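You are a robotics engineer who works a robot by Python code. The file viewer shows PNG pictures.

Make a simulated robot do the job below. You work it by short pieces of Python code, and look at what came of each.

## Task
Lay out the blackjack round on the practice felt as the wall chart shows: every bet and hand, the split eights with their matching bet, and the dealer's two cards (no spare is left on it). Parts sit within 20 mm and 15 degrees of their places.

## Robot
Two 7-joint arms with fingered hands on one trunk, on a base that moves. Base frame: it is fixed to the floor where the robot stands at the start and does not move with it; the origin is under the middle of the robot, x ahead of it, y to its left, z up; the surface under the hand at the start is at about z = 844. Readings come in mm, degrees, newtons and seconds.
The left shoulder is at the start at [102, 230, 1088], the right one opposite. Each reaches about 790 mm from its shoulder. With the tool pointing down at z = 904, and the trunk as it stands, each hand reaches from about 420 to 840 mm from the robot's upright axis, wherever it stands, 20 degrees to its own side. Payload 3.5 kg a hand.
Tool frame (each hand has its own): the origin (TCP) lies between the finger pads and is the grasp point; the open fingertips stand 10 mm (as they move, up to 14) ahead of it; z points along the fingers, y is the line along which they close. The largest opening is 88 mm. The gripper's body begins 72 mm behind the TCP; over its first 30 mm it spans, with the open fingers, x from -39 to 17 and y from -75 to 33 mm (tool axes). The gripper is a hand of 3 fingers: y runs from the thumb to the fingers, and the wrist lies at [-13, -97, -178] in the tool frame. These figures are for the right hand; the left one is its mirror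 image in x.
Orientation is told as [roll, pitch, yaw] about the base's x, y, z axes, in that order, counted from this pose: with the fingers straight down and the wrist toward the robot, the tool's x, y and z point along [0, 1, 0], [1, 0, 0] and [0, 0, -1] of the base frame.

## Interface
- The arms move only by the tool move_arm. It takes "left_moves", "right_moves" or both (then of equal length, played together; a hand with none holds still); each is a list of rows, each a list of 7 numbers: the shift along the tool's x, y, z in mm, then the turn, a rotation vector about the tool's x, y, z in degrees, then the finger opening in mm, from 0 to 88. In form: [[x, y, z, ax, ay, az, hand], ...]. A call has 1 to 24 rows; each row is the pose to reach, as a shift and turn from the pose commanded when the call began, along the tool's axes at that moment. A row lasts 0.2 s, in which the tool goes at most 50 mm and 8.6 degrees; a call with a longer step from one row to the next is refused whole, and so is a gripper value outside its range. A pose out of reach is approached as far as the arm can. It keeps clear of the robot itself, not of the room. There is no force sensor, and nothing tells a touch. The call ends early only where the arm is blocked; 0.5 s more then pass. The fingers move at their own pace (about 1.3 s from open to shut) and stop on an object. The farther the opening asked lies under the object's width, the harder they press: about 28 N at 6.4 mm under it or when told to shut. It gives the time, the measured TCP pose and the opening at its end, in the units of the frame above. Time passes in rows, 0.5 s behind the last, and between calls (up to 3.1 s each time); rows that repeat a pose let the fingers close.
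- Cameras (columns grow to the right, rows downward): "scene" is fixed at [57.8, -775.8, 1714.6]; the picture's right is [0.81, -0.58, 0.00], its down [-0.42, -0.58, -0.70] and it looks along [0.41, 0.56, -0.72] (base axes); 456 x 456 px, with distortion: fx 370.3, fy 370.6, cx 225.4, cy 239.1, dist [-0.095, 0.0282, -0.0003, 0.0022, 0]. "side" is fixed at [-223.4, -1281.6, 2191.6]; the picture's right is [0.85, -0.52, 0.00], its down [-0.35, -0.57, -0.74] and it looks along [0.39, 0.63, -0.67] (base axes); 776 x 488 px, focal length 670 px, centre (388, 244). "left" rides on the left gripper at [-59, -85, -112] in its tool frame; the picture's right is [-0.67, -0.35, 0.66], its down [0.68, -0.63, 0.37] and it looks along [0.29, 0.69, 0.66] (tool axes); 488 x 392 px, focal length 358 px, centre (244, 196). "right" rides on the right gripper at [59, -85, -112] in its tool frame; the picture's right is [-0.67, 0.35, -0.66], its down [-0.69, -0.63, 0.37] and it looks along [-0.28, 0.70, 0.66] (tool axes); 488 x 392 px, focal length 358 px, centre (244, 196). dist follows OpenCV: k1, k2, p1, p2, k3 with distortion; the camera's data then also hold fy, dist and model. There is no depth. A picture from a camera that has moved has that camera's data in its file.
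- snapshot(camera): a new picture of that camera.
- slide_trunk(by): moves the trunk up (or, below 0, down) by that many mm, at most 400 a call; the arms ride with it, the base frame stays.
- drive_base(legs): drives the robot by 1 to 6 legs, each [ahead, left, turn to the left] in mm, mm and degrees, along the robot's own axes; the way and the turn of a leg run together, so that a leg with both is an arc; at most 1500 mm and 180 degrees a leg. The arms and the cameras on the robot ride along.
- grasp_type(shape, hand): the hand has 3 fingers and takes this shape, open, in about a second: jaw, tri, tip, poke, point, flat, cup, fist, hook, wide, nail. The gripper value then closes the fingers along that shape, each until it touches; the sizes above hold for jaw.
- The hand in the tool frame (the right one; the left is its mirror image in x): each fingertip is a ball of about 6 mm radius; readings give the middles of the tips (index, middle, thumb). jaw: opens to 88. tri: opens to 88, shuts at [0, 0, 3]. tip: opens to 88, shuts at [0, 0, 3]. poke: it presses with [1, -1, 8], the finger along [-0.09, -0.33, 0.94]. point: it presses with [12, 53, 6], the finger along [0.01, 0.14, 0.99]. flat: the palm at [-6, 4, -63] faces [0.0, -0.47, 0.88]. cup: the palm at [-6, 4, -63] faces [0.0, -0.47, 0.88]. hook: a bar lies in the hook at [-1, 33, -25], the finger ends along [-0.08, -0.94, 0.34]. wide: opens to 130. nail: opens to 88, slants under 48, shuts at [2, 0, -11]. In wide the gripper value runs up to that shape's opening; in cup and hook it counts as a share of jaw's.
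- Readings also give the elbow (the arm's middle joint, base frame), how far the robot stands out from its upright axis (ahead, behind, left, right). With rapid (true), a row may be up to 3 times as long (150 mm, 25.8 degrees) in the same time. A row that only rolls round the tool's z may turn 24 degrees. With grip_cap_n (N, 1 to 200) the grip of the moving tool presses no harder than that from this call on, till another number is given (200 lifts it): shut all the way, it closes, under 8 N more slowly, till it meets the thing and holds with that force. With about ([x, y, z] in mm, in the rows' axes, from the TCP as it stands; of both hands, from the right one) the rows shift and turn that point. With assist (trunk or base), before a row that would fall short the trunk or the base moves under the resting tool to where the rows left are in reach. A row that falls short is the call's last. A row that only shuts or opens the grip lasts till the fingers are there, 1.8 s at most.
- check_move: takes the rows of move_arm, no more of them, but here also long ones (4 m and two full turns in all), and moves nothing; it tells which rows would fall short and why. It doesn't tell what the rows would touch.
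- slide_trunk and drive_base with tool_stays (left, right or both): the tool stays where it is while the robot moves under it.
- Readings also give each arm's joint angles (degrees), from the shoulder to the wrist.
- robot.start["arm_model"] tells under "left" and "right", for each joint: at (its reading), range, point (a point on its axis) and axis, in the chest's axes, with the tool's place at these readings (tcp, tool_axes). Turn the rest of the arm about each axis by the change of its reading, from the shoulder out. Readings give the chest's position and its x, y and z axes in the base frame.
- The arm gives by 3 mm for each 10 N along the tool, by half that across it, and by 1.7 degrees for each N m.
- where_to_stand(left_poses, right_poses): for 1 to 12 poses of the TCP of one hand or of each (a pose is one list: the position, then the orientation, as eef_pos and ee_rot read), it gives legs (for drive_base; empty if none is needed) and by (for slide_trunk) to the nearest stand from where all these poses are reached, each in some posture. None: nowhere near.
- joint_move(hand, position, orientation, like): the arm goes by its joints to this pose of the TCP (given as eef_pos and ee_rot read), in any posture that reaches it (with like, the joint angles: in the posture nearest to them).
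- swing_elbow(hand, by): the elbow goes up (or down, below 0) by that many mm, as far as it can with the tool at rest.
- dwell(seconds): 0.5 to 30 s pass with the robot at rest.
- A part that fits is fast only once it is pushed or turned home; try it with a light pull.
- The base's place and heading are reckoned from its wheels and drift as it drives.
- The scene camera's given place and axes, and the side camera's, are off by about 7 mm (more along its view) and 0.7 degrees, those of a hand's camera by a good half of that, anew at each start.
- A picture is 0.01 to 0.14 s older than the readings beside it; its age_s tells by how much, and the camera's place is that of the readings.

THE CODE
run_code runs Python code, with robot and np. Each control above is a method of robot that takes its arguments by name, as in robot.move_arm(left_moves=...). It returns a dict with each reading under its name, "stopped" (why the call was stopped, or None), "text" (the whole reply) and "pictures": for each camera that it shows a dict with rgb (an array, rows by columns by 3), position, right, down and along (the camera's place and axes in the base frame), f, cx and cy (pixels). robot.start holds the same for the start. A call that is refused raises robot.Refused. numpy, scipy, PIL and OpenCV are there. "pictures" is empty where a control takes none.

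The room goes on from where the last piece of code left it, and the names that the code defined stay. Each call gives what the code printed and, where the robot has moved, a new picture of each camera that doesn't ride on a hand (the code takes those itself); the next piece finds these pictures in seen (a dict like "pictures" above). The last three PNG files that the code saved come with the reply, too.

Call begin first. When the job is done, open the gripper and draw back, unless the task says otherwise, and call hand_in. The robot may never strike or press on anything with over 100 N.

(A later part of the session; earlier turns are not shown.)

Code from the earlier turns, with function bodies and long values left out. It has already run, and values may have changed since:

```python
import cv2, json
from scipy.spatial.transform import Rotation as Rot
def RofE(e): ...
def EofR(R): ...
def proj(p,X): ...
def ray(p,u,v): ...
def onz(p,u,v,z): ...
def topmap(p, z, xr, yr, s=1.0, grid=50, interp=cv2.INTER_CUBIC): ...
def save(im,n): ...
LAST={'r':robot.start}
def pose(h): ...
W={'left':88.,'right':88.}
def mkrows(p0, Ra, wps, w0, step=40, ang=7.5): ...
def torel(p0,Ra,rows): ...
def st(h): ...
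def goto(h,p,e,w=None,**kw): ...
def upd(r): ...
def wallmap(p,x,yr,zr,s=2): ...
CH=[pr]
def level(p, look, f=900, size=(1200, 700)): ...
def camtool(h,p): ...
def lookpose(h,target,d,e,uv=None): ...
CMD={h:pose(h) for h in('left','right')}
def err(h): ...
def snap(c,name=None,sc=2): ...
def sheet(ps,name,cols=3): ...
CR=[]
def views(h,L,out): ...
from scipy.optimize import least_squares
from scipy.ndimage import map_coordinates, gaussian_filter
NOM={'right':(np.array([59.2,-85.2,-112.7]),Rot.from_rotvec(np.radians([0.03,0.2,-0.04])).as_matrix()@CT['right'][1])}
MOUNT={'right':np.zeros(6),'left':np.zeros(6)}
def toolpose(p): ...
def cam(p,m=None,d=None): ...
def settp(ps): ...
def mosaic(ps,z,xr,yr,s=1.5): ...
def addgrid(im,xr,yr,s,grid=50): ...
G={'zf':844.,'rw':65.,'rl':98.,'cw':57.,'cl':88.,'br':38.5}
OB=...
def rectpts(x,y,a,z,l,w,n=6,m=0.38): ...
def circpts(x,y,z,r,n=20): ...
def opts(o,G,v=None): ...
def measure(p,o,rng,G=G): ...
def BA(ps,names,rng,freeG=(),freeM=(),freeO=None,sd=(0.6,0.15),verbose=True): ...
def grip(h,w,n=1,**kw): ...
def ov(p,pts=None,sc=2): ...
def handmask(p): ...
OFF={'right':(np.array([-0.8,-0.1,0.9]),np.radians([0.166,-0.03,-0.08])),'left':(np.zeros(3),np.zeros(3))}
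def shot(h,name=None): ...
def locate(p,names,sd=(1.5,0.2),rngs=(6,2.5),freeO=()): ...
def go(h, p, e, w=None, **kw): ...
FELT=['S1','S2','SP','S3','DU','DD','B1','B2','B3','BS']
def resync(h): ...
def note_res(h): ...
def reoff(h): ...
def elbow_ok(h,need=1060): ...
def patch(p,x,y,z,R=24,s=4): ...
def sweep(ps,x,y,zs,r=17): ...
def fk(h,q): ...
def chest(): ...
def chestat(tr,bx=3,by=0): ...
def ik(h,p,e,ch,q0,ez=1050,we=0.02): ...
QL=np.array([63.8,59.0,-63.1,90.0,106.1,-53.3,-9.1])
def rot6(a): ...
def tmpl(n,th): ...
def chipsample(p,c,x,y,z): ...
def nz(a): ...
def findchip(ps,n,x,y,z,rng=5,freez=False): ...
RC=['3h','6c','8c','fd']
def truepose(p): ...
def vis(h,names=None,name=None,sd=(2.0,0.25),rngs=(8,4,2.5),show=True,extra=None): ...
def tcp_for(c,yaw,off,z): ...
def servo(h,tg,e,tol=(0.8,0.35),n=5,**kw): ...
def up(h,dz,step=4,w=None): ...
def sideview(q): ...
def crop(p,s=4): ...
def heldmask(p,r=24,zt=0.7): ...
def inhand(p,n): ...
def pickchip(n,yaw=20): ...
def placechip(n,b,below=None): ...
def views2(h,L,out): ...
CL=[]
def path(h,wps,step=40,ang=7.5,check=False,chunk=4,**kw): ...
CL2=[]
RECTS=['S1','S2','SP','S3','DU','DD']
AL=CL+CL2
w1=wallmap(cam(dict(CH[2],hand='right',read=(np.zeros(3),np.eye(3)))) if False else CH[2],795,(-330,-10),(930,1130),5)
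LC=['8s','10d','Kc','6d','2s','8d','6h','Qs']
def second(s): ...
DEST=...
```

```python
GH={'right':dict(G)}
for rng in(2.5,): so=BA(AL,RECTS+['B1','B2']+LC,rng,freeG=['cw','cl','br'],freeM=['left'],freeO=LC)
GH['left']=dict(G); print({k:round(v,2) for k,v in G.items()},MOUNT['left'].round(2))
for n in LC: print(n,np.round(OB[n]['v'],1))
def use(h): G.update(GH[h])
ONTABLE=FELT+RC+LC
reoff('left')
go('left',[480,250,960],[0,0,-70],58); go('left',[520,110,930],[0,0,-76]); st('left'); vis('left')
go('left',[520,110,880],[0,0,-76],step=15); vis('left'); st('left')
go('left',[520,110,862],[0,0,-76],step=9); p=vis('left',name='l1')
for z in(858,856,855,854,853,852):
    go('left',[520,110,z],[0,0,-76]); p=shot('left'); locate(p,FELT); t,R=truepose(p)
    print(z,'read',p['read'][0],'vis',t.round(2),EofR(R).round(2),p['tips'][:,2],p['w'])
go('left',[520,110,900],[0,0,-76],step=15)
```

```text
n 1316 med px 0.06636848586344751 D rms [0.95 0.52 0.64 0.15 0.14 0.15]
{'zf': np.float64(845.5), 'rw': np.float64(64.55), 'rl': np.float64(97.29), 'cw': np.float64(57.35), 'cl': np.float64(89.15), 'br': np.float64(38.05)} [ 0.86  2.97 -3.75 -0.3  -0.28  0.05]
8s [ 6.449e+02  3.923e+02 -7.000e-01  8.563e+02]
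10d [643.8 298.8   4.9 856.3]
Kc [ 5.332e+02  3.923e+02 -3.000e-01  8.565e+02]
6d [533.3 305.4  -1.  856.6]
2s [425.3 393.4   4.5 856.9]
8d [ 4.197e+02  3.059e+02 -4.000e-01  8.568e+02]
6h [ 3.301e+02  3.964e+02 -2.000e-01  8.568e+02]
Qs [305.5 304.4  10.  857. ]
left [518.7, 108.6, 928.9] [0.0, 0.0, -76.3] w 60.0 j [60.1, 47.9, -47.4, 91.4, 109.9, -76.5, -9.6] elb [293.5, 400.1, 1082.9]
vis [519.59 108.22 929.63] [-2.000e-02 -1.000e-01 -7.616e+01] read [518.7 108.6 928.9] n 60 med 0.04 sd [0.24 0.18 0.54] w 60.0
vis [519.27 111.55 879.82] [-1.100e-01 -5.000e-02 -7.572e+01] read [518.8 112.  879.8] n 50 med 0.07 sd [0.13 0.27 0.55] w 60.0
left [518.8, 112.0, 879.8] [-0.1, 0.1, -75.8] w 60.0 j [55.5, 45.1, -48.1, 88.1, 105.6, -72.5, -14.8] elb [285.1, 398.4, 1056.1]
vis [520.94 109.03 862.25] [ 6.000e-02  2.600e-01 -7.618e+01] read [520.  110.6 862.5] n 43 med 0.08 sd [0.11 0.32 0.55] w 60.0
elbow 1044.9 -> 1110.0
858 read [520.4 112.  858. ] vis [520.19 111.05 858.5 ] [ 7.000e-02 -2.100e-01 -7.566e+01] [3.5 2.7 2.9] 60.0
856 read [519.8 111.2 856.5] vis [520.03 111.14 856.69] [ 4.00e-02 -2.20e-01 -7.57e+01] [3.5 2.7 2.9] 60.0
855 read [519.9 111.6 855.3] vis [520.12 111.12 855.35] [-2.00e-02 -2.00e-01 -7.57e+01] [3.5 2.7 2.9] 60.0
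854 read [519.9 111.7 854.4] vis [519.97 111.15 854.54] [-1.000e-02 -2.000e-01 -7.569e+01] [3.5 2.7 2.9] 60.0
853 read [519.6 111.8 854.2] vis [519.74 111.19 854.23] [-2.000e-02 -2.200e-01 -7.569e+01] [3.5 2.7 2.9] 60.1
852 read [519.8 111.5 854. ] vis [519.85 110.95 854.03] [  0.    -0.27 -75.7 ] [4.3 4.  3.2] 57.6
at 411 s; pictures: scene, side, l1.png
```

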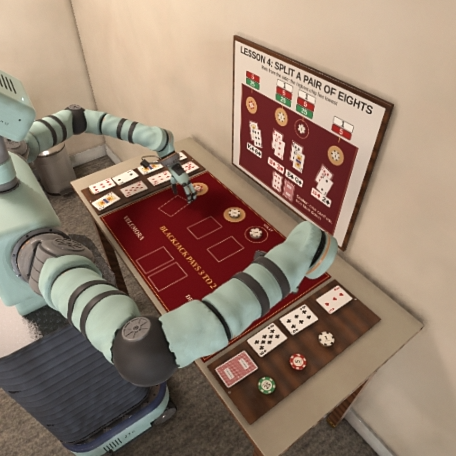

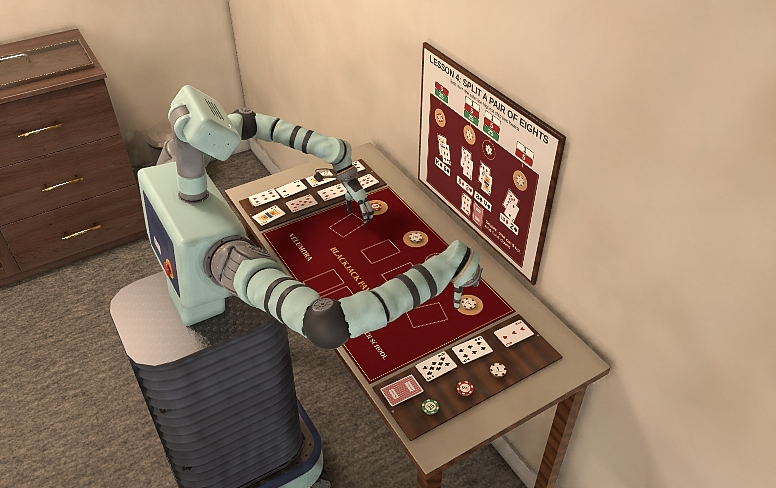

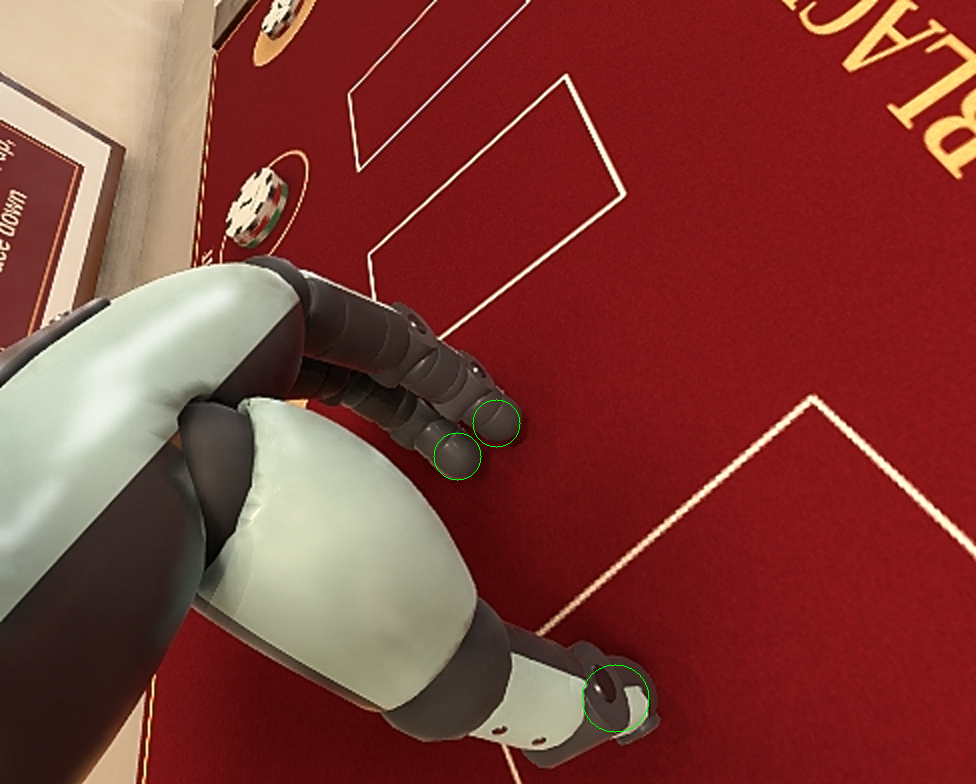

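```python
def trunk(by):
    upd(robot.slide_trunk(by=by)); resync('left'); resync('right'); print('chest',LAST['r']['chest position'],'elbows',LAST['r']['left_elbow'],LAST['r']['right_elbow'])
go('left',[520,200,1010],[0,0,-80],68,grip_cap_n=200); trunk(-50)
SG={'left':1,'right':-1}
def cardyaw(h,a): return a-90*SG[h]
def approach(h,n,dz=1.0,flip=0):
    use(h); x,y,a,z=OB[n]['v']; e=[0,0,cardyaw(h,a)+flip]; tg=tcp_for((x,y),e[2],(1.0*SG[h],0),z+dz)
    if CMD[h][0][2]<930: up(h,940-CMD[h][0][2],25)
    go(h,[tg[0],tg[1],940],e,68,grip_cap_n=200); elbow_ok(h,1075); vis(h,rngs=(12,7,3))
    go(h,tg+[0,0,40],e,step=16); vis(h)
    go(h,tg+[0,0,15],e,step=13); vis(h,show=False)
    go(h,tg+[0,0,3],e,step=6); vis(h,show=False)
    p=servo(h,tg,e,tol=(0.9,0.3),show=False); t,R=truepose(p); print('at',(t-tg).round(2),EofR(R).round(2),'read',(p['read'][0]-tg).round(1)); st(h)
    return p
p=approach('left','Kc'); save(ov(p),'l1'); print(p['tips'])
```

```text
chest [23.0, -0.5, 1126.6] elbows [278.9, 462.9, 1101.6] [106.1, -521.0, 1228.7]
vis [532.2  392.01 938.84] [ 2.000e-02 -3.100e-01 -9.022e+01] read [532.5 392.3 938.7] n 99 med 0.06 sd [0.15 0.1  0.28] w 69.7
vis [533.62 392.44 896.86] [  0.11   0.11 -90.19] read [533.3 393.9 897.2] n 78 med 0.08 sd [0.09 0.18 0.37] w 69.7
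at [0.31 0.53 0.02] [-1.700e-01 -1.000e-02 -9.011e+01] read [-0.6  1.7  1. ]
left [531.6, 394.0, 858.5] [-0.1, 0.1, -90.0] w 69.7 j [55.1, 65.5, -39.5, 60.1, 146.1, -104.9, -57.3] elb [256.7, 471.3, 1056.5]
[[ -3.9  40.    3.8]
 [  8.8  40.3   2.6]
 [ -0.2 -40.6   3.2]]
at 420 s; pictures: scene, side, l1.png
```

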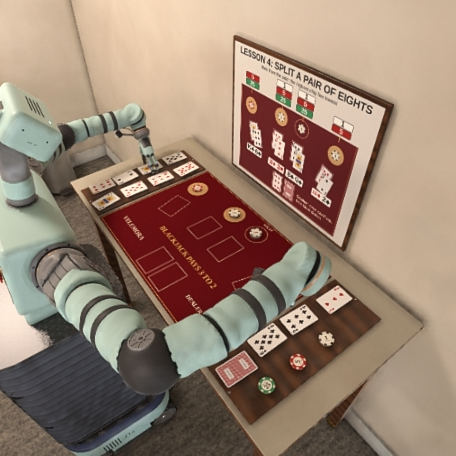

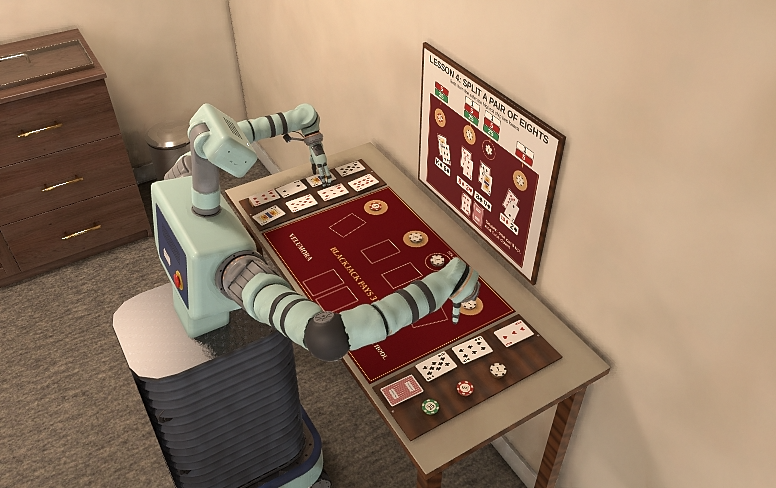

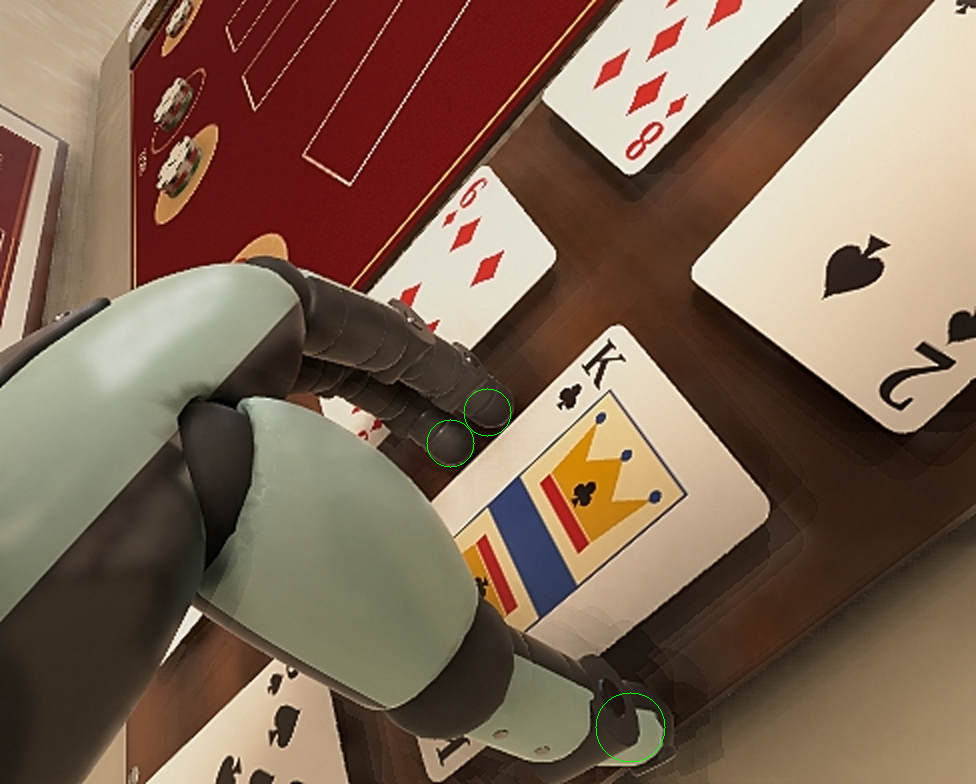

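```python
def cardfit(p,v0,rngs=(14,7,3)):
    # card pose in the tool frame: x,y,z, rx,ry,rz ; card's length along tool x
    h=p['hand']; c,A=NOM[h]; m=MOUNT[h]; c=c+m[:3]; A=Rot.from_rotvec(np.radians(m[3:])).as_matrix()@A
    cc=dict(position=c,right=A[:,0],down=A[:,1],along=A[:,2],f=358.1,cx=243.5,cy=195.5)
    X0,N0=rectpts(0,0,0,0,GH[h]['cl'],GH[h]['cw'],n=16,m=0.42); mk=handmask(p); g=gaussian_filter(p['rgb'][...,1].astype(float),0.7)
    def pts(v): R=Rot.from_rotvec(np.radians(v[3:])).as_matrix(); return X0@R.T+v[:3],N0@R.T,np.cross(N0,[0,0,1.])@R.T
    v=np.array(v0,float)
    for rng in rngs:
        X,N,T=pts(v); uv=proj(cc,X); tv=proj(cc,X+T)-uv; tv/=np.linalg.norm(tv,axis=1)[:,None]; nv=np.stack([-tv[:,1],tv[:,0]],1); nv*=np.sign(((proj(cc,X+N)-uv)*nv).sum(1))[:,None]
        s=np.arange(-rng-2,rng+2.01,.25); ob=[]
        for i in range(len(X)):
            Q=uv[i]+s[:,None]*nv[i]
            if Q.min()<3 or Q[:,0].max()>484 or Q[:,1].max()>388 or mk[Q[:,1].astype(int),Q[:,0].astype(int)].any(): continue
            pr=np.mean([map_coordinates(g,[(Q+k*tv[i])[:,1],(Q+k*tv[i])[:,0]],order=1) for k in(-2,0,2)],0); f=-np.gradient(gaussian_filter(pr,2),.25)
            js=[j for j in range(9,len(f)-9) if f[j]>14 and f[j]>=f[j-1] and f[j]>=f[j+1]]
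            if not js: continue
            j=max(js,key=lambda j:f[j]-1.0*abs(s[j])+ (5 if s[j]>0 else 0)); ww=np.clip(f[j-8:j+9]-.5*f[j],0,None); ob.append((i,*(uv[i]+(ww*s[j-8:j+9]).sum()/ww.sum()*nv[i]),*nv[i]))
        ob=np.array(ob)
        if len(ob)<6: return v,0,9
        I=ob[:,0].astype(int)
        so=least_squares(lambda u:np.r_[((proj(cc,pts(u)[0][I])-ob[:,1:3])*ob[:,3:5]).sum(1)/.4,(u-v0)/[4,2,3,3,5,5]],v,loss='soft_l1'); v=so.x
    return v,len(ob),round(np.median(np.abs(so.fun[:len(ob)]))*.4,2)
def showfit(p,v0,lab=''):
    v,n,m=cardfit(p,v0); print(lab,'card in tool',v.round(2),n,m,'w',p['w']); return v
h='left'; v=showfit(p,[1,0,1,0,0,0],'open')
grip(h,60,1,grip_cap_n=1.5); r=grip(h,51,2,grip_cap_n=1.5); p=vis(h); v=showfit(p,v,'closed'); ims=[p['rgb']]; print(p['tips'])
up(h,2,1); up(h,3,1.5); p=shot(h); v=showfit(p,v,'up5'); ims.append(p['rgb'])
for i in range(2):
    upd(robot.dwell(seconds=5)); p=shot(h); v=showfit(p,v,'dwell'); ims.append(p['rgb'])
sheet([cv2.resize(i[120:392,140:420],None,fx=2.5,fy=2.5,interpolation=cv2.INTER_CUBIC) for i in ims],'sheet',2)
```

```text
open card in tool [0.69 0.4  0.81 0.43 0.09 0.13] 28 0.03 w 69.7
vis [532.54 392.41 857.66] [-1.300e-01  3.000e-02 -9.015e+01] read [531.6 393.8 858.7] n 54 med 0.08 sd [0.06 0.27 0.39] w 53.5
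closed card in tool [  0.78  -0.04  -1.86 -10.84  -0.41  -1.71] 26 0.03 w 53.5
[[ -5.2  30.9   2.6]
 [  9.3  30.8   3. ]
 [  0.2 -34.3   2.4]]
up5 card in tool [ -1.53  -0.06  -1.72 -10.7    0.21   2.84] 14 0.07 w 52.0
dwell card in tool [ -1.56  -0.06  -1.71 -10.7    0.21   2.84] 14 0.06 w 52.4
dwell card in tool [ -1.56  -0.06  -1.71 -10.7    0.21   2.84] 14 0.06 w 52.4
at 434 s; pictures: scene, side, sheet.png
```

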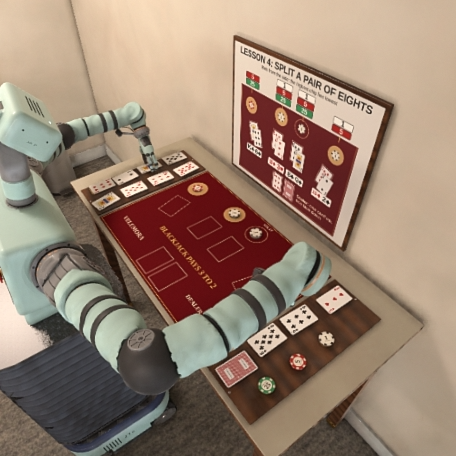

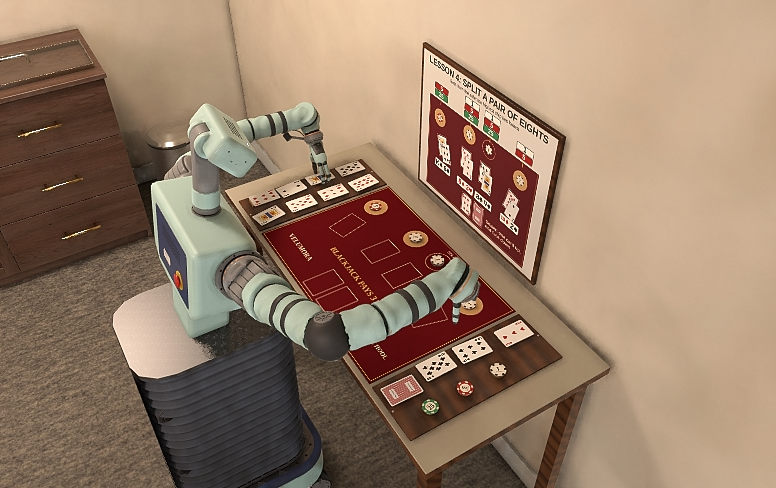

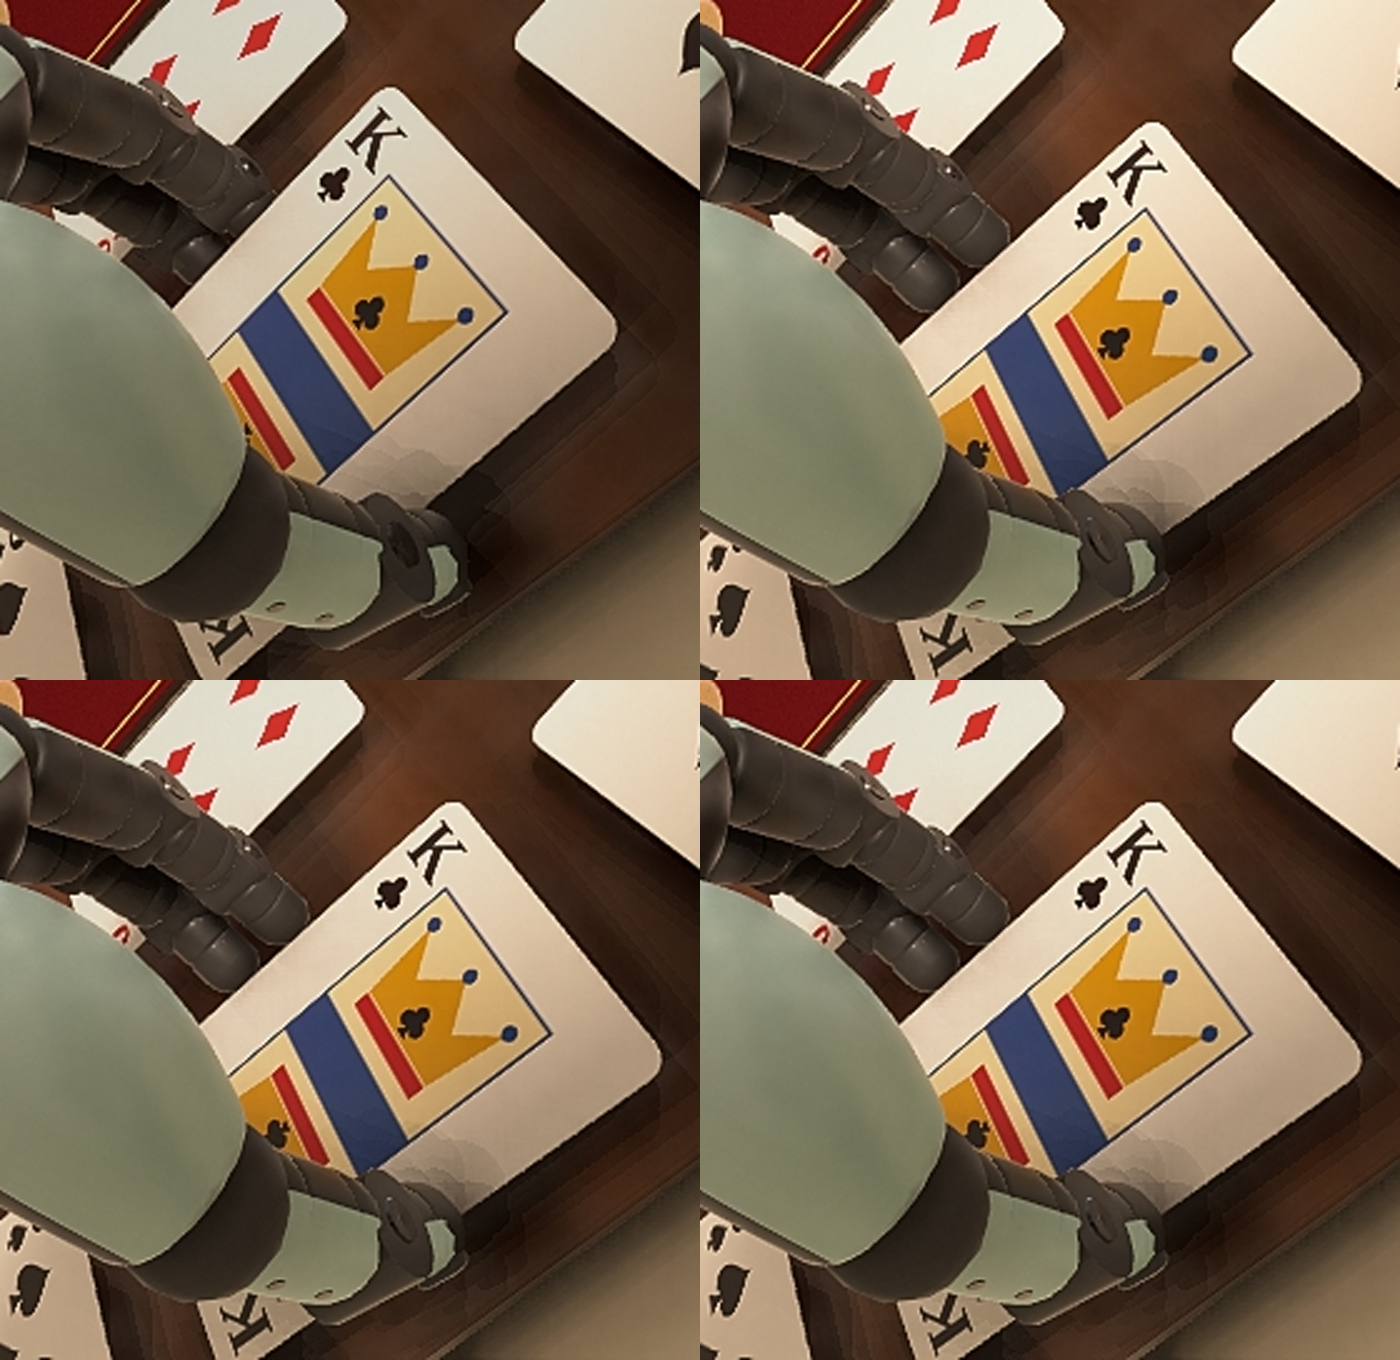

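```python
grip(h,68,grip_cap_n=200); up(h,45,15)
def refit(h,n,name=None):
    p=shot(h); others=[k for k in ONTABLE if k!=n]
    for rng in(8,3): BA([p],others,rng,freeO=[],sd=(2,.25),verbose=False)
    t,R=truepose(p); OFF[h]=(t-CMD[h][0],Rot.from_matrix(R@CMD[h][1].T).as_rotvec())
    x,y,a,z=OB[n]['v']; Rc=Rot.from_euler('z',a,degrees=True).as_matrix()@np.diag([1,-1,-1.])
    Rr=R.T@Rc
    if Rr[0,0]<0: Rr=Rr@np.diag([-1,-1,1.])
    v0=np.r_[R.T@(np.array([x,y,z])-t),np.degrees(Rot.from_matrix(Rr).as_rotvec())]
    v,k,m=cardfit(p,v0,rngs=(20,10,3)); X=t+R@v[:3]; Rw=R@Rot.from_rotvec(np.radians(v[3:])).as_matrix()
    a2=(np.degrees(np.arctan2(Rw[1,0],Rw[0,0]))+90)%180-90; print(n,'was',np.round(OB[n]['v'],1),'now',X.round(1),round(a2,1),'tilt',round(np.degrees(np.arccos(abs(Rw[2,2]))),1),k,m)
    OB[n]['v']=np.array([X[0],X[1],a2,z])
    if name: save(ov(p),name)
    return p
p=refit(h,'Kc','l1')
# board height from wood grain
def sweep2(ps,x,y,zs):
    sc=[]
    for z in zs:
        A=[]
        for q in ps:
            im,ok,rr=patch(q,x,y,z,7,3)
            if ok.all(): a=gaussian_filter(im[...,1].astype(float),1).ravel(); A.append((a-a.mean())/a.std())
        A=np.array(A); n=len(A); sc.append(((A@A.T/A.shape[1]).sum()-n)/(n*(n-1)) if n>1 else 0)
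    i=int(np.argmax(sc)); return zs[i],sc[i],n
print('left screw',sweep2(AL[1:3],697,349,np.arange(838,852,.2)))
print('right screw',sweep2([CR[1],CR[4],CR[3]],712,-507,np.arange(838,852,.2)))
```

```text
Kc was [ 5.332e+02  3.923e+02 -3.000e-01  8.565e+02] now [532.7 395.8 855.7] -2.4 tilt 0.3 42 0.02
left screw (np.float64(846.4000000000019), np.float64(0.8168617761453874), 2)
right screw (np.float64(838.0), 0, 1)
at 436 s; pictures: scene, side, l1.png
```

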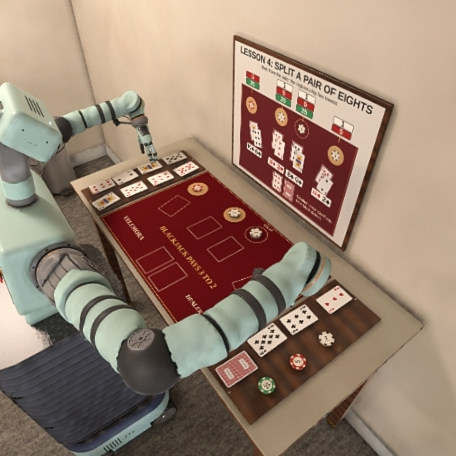

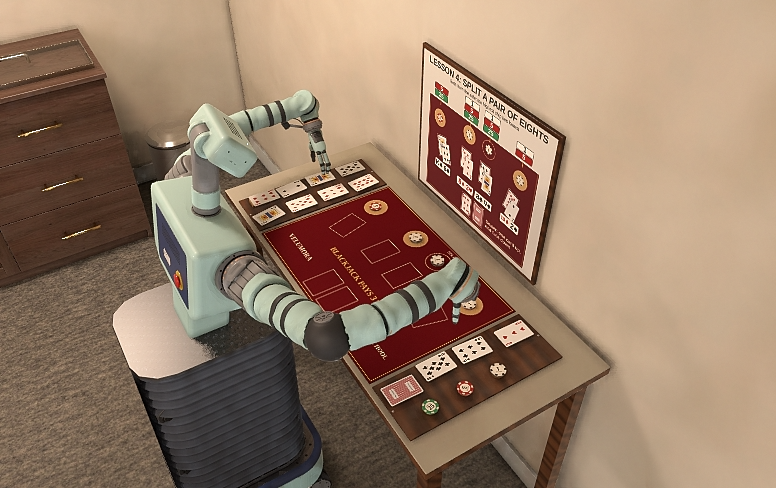

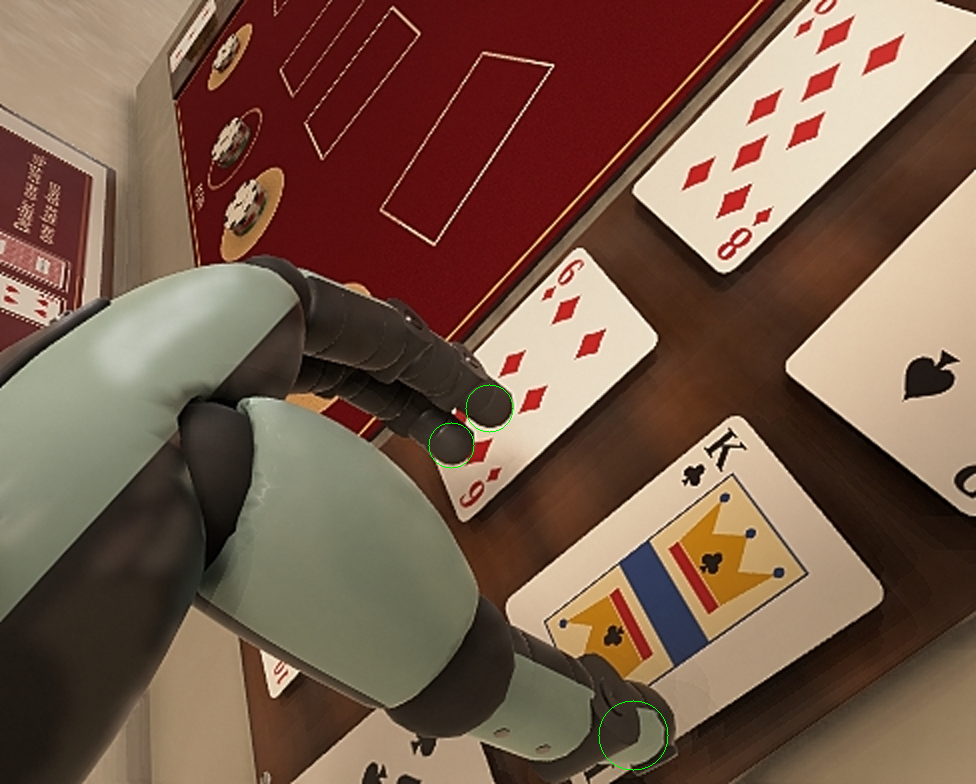

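```python
p=approach('left','Kc',dz=2.4); v=showfit(p,[1,0,2.4,0,0,0],'open'); ims=[]
for w in(62,58.5,55.3):
    grip(h,w,2,grip_cap_n=1); p=shot(h); v=showfit(p,v,f'cmd {w}'); print(p['tips'].tolist()); ims.append(p['rgb'])
upd(robot.dwell(seconds=3)); p=shot(h); v=showfit(p,v,'dwell'); print(p['tips'].tolist()); ims.append(p['rgb'])
def cs(ims,n='sheet'): sheet([cv2.resize(i[120:392,140:420] if h=='left' else i[120:392,68:348],None,fx=2.2,fy=2.2,interpolation=cv2.INTER_CUBIC) for i in ims],n,2)
cs(ims)
```

```text
vis [531.45 396.12 940.05] [-5.000e-02  6.000e-02 -9.277e+01] read [531.4 397.8 939.1] n 101 med 0.12 sd [0.15 0.1  0.28] w 69.5
vis [531.48 395.52 898.74] [  0.18  -0.29 -92.36] read [531.8 398.6 899.1] n 80 med 0.09 sd [0.09 0.18 0.37] w 69.5
at [ 0.08 -0.45  0.11] [  0.1   -0.14 -92.67] read [ 1.   0.2 -0.3]
left [532.7, 396.1, 858.6] [0.1, -0.1, -92.7] w 69.5 j [55.5, 64.5, -38.2, 58.2, 146.8, -108.8, -58.1] elb [261.2, 470.3, 1055.7]
open card in tool [ 0.87 -0.41  2.76  0.19 -0.15 -0.24] 29 0.05 w 69.5
cmd 62 card in tool [ 0.76 -0.45  2.66  0.26 -0.15 -0.22] 28 0.05 w 65.0
[[-5.0, 35.7, 2.3], [9.1, 36.9, 3.3], [-0.8, -39.5, 2.7]]
cmd 58.5 card in tool [ 0.79 -0.6   2.84  0.24 -0.18 -0.18] 28 0.04 w 61.4
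[[-5.2, 33.7, 3.7], [8.8, 34.2, 2.9], [0.4, -38.1, 2.8]]
cmd 55.3 card in tool [ 0.86 -0.89  3.03  0.16 -0.33  0.26] 27 0.04 w 56.3
[[-5.2, 33.2, 2.1], [9.2, 33.1, 2.8], [1.0, -35.7, 3.1]]
dwell card in tool [ 0.85 -0.86  3.05  0.16 -0.42  0.25] 27 0.04 w 56.8
[[-5.2, 33.2, 2.1], [9.2, 33.1, 2.8], [0.0, -35.2, 3.2]]
at 449 s; pictures: scene, side, sheet.png
```

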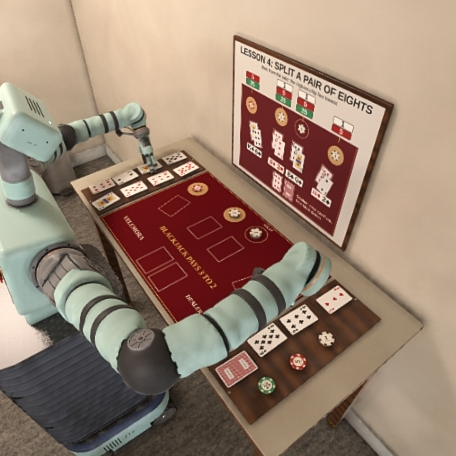

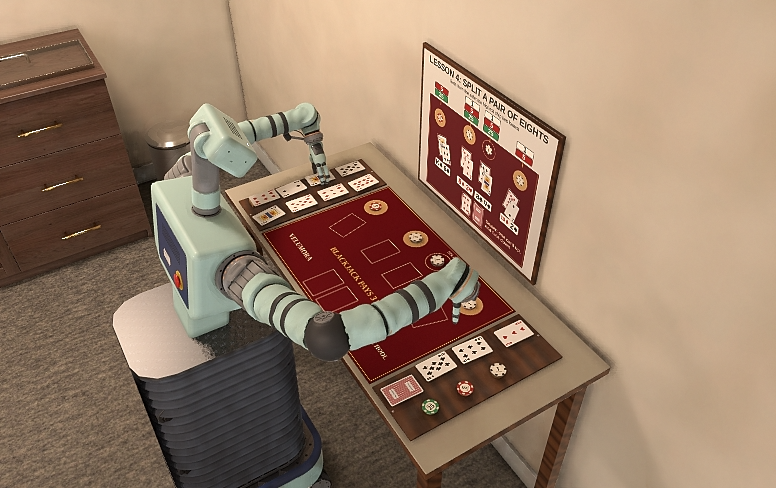

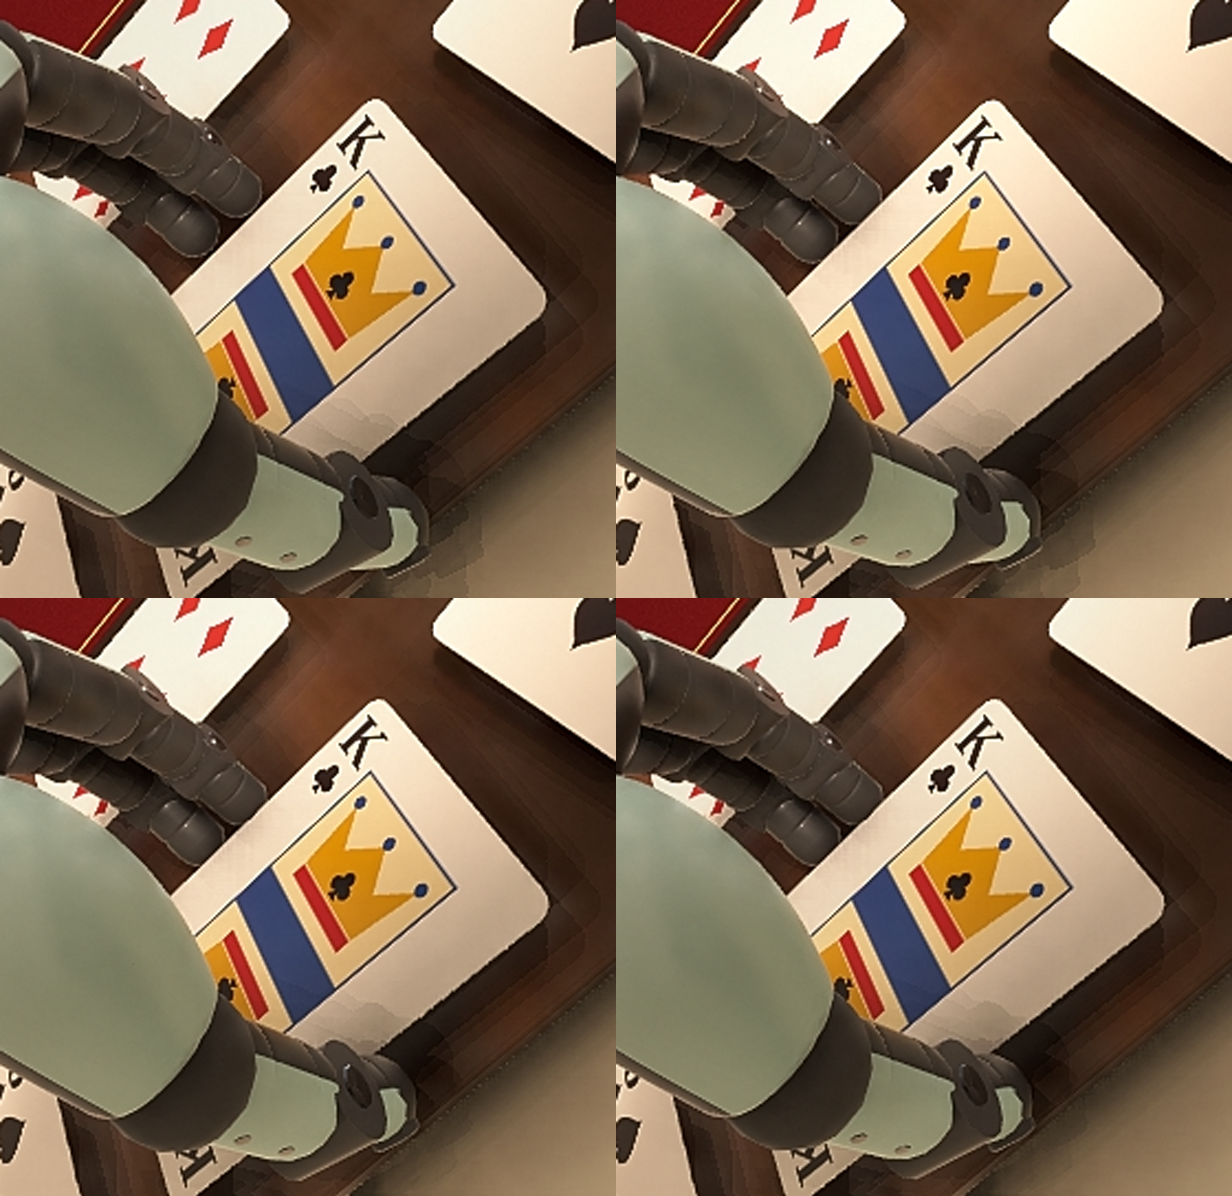

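```python
ims=[]
up(h,2,1); p=shot(h); v=showfit(p,v,'up2'); ims.append(p['rgb'])
up(h,2,1); p=shot(h); v=showfit(p,v,'up4'); ims.append(p['rgb'])
for i in range(2):
    upd(robot.dwell(seconds=5)); p=shot(h); v=showfit(p,v,'dwell'); ims.append(p['rgb']); print(p['tips'].tolist())
cs(ims)
```

```text
up2 card in tool [ 0.87 -1.66  3.12 -1.44  0.08  0.36] 27 0.03 w 56.6
up4 card in tool [ 0.61 -1.99  5.43  1.38  0.04  0.35] 27 0.03 w 56.1
dwell card in tool [ 0.62 -1.92  5.38  1.36  0.1   0.36] 27 0.04 w 56.3
[[-5.2, 33.2, 2.1], [9.2, 33.1, 2.8], [-0.1, -33.6, 3.1]]
dwell card in tool [ 0.61 -1.91  5.42  1.35  0.09  0.36] 27 0.02 w 56.3
[[-5.2, 33.2, 2.1], [9.2, 33.1, 2.8], [-0.1, -33.6, 3.1]]
at 460 s; pictures: scene, side, sheet.png
```

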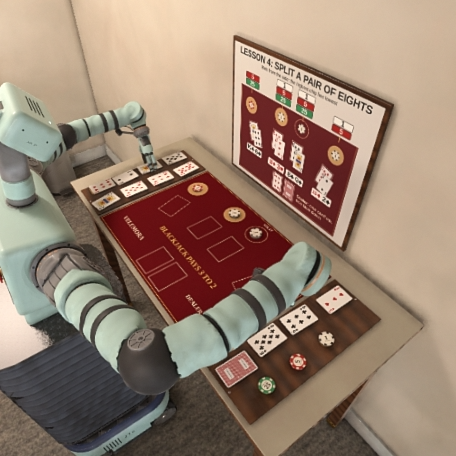

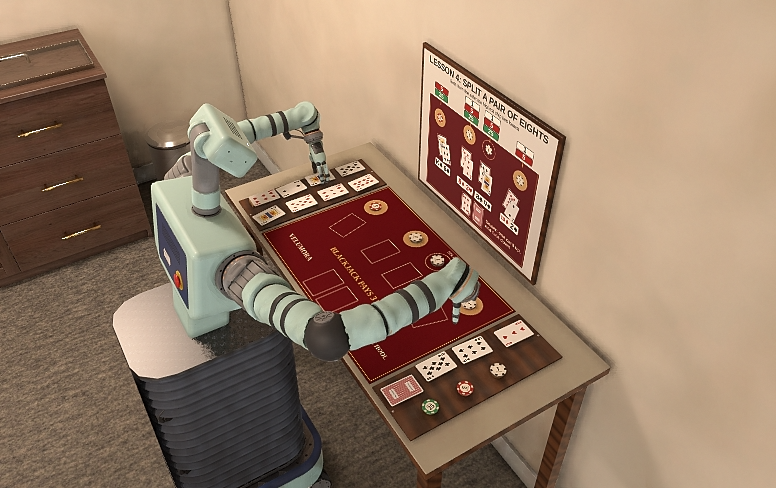

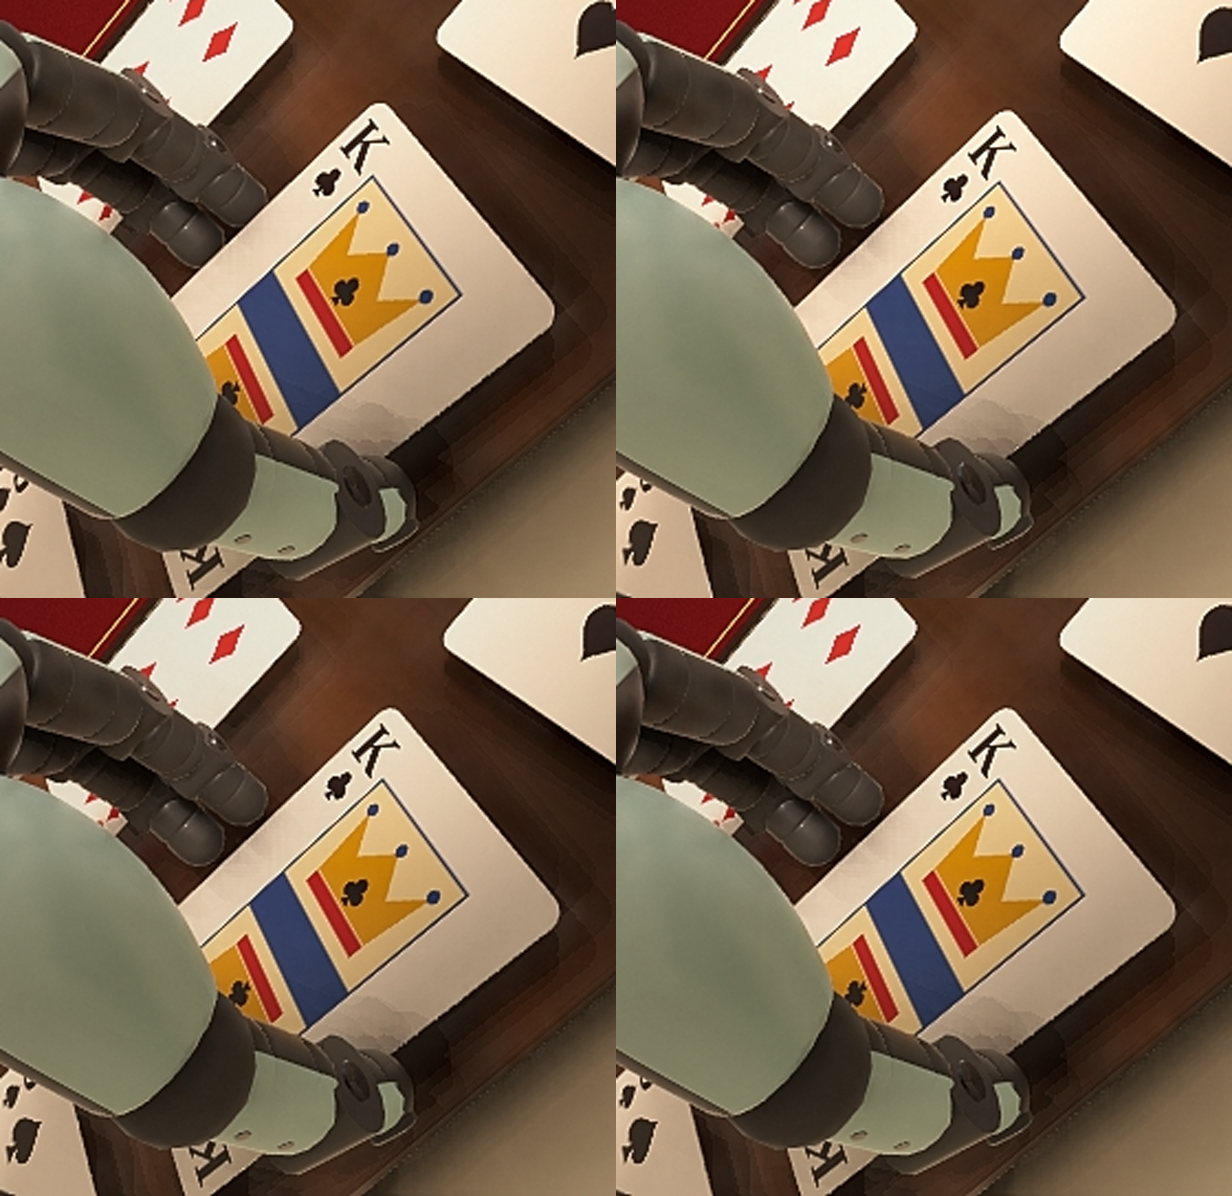

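```python
def toolcam(h):
    c,A=NOM[h]; m=MOUNT[h]; c=c+m[:3]; A=Rot.from_rotvec(np.radians(m[3:])).as_matrix()@A
    return dict(position=c,right=A[:,0],down=A[:,1],along=A[:,2],f=358.1,cx=243.5,cy=195.5)
_x,_y=np.meshgrid(np.arange(-45.5,45.6,.5),np.arange(-29.5,29.6,.5)); CP=np.stack([_x,_y,0*_x],-1)
def cardimg(p,v):
    R=Rot.from_rotvec(np.radians(v[3:])).as_matrix(); uv=proj(toolcam(p['hand']),CP@R.T+v[:3]).astype(np.float32)
    if 'lg' not in p: p['lg']=np.log(gaussian_filter(p['rgb'][...,1].astype(np.float32),0.6)+25); p['hm']=(1-handmask(p)).astype(np.uint8)
    return map_coordinates(p['lg'],[uv[...,1],uv[...,0]],order=1,mode='nearest'),cv2.remap(p['hm'],uv[...,0],uv[...,1],cv2.INTER_NEAREST)>0
def hp(a,s): return gaussian_filter(a,s)-gaussian_filter(a,s*2.5+2)
def track(ref,vref,p,v0):
    T,ok=cardimg(ref,vref); v=np.array(v0,float); ins=(abs(_x)<42)&(abs(_y)<26.5)
    for s in(6,3,1.2):
        m=cv2.erode((ok&cardimg(p,v)[1]).astype(np.uint8),np.ones((7,7)))>0
        if s<2: m=m&(ins|True)
        Th=hp(T,s)[m]; f=lambda u:hp(cardimg(p,u)[0],s)[m]-Th
        jac=lambda u:np.stack([(f(u+e)-f(u-e))/0.2 for e in np.eye(6)*0.1],1)
        so=least_squares(f,v,jac=jac,loss='soft_l1',f_scale=0.03,max_nfev=15); v=so.x
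    return v,np.corrcoef(so.fun+Th,Th)[0,1]
def restpose(p,n):
    t,R=truepose(p); x,y,a,z=OB[n]['v']; Rr=R.T@Rot.from_euler('z',a,degrees=True).as_matrix()@np.diag([1,-1,-1.])
    if Rr[0,0]<0: Rr=Rr@np.diag([-1,-1,1.])
    return np.r_[R.T@(np.array([x,y,z])-t),np.degrees(Rot.from_matrix(Rr).as_rotvec())]
def tr(p,lab):
    global VV
    VV,c=track(REF,VREF,p,VV); R=Rot.from_rotvec(np.radians(VV[3:])).as_matrix(); f=VV[:3]+R@[0,28.6,0]; t=VV[:3]+R@[0,-28.6,0]
    print(lab,'v',VV.round(2),'ncc',round(c,3),'finger edge y,z',f[1:].round(1),'thumb edge',t[1:].round(1),'w',p['w'],'tips',p['tips'][:,1:].tolist())
    return c
grip(h,68,grip_cap_n=200); up(h,40,15); refit(h,'Kc')
p=approach('left','Kc',dz=2.2); REF=p; VREF=restpose(p,'Kc'); VV=VREF.copy(); print(VREF.round(2)); showfit(p,VREF); ims=[]
for w in(60,56,52.8):
    grip(h,w,2,grip_cap_n=1); p=shot(h); tr(p,f'cmd {w}'); ims.append(p['rgb'])
upd(robot.dwell(seconds=2)); p=shot(h); tr(p,'dwell'); ims.append(p['rgb']); cs(ims)
```

```text
Kc was [532.7 395.8  -2.4 856.5] now [532.8 396.5 856.2] -3.2 tilt 0.1 41 0.03
vis [531.26 395.85 940.87] [ -0.3    0.15 -92.68] read [532.3 397.4 941.2] n 102 med 0.08 sd [0.15 0.1  0.27] w 68.2
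vis [531.95 397.04 897.69] [-2.000e-02 -1.500e-01 -9.319e+01] read [531.7 399.  898.3] n 80 med 0.08 sd [0.09 0.18 0.37] w 68.2
at [-0.08 -0.47 -0.3 ] [ 1.000e-02  2.200e-01 -9.319e+01] read [0.  1.7 1.2]
left [531.8, 398.3, 859.9] [0.1, 0.3, -93.1] w 68.2 j [56.0, 64.9, -39.3, 58.4, 147.1, -108.6, -58.5] elb [262.5, 467.1, 1056.4]
[ 1.05 -0.47  1.9  -0.22 -0.01 -0.04]
 card in tool [ 1.03 -0.52  2.17  0.01 -0.39 -0.08] 28 0.03 w 68.2
cmd 60 v [ 1.04 -0.45  1.91 -0.23 -0.01 -0.04] ncc 1.0 finger edge y,z [28.2  1.8] thumb edge [-29.   2.] w 62.2 tips [[34.9, 2.5], [35.7, 2.8], [-37.4, 3.2]]
cmd 56 v [ 1.11 -1.24  1.95 -0.22 -0.05  0.25] ncc 0.999 finger edge y,z [27.4  1.8] thumb edge [-29.8   2.1] w 59.3 tips [[33.7, 2.7], [33.6, 2.9], [-37.1, 2.9]]
cmd 52.8 v [ 1.51 -1.8   0.25 -8.69  0.77  1.62] ncc 0.996 finger edge y,z [26.5 -4.1] thumb edge [-30.1   4.6] w 55.8 tips [[30.6, 2.5], [32.8, 4.1], [-34.9, 2.4]]
dwell v [ 1.53 -1.68  0.22 -8.75  0.77  1.58] ncc 0.996 finger edge y,z [26.6 -4.1] thumb edge [-29.9   4.6] w 55.8 tips [[32.1, 2.7], [31.7, 3.7], [-34.9, 2.4]]
at 473 s; pictures: scene, side, sheet.png
```

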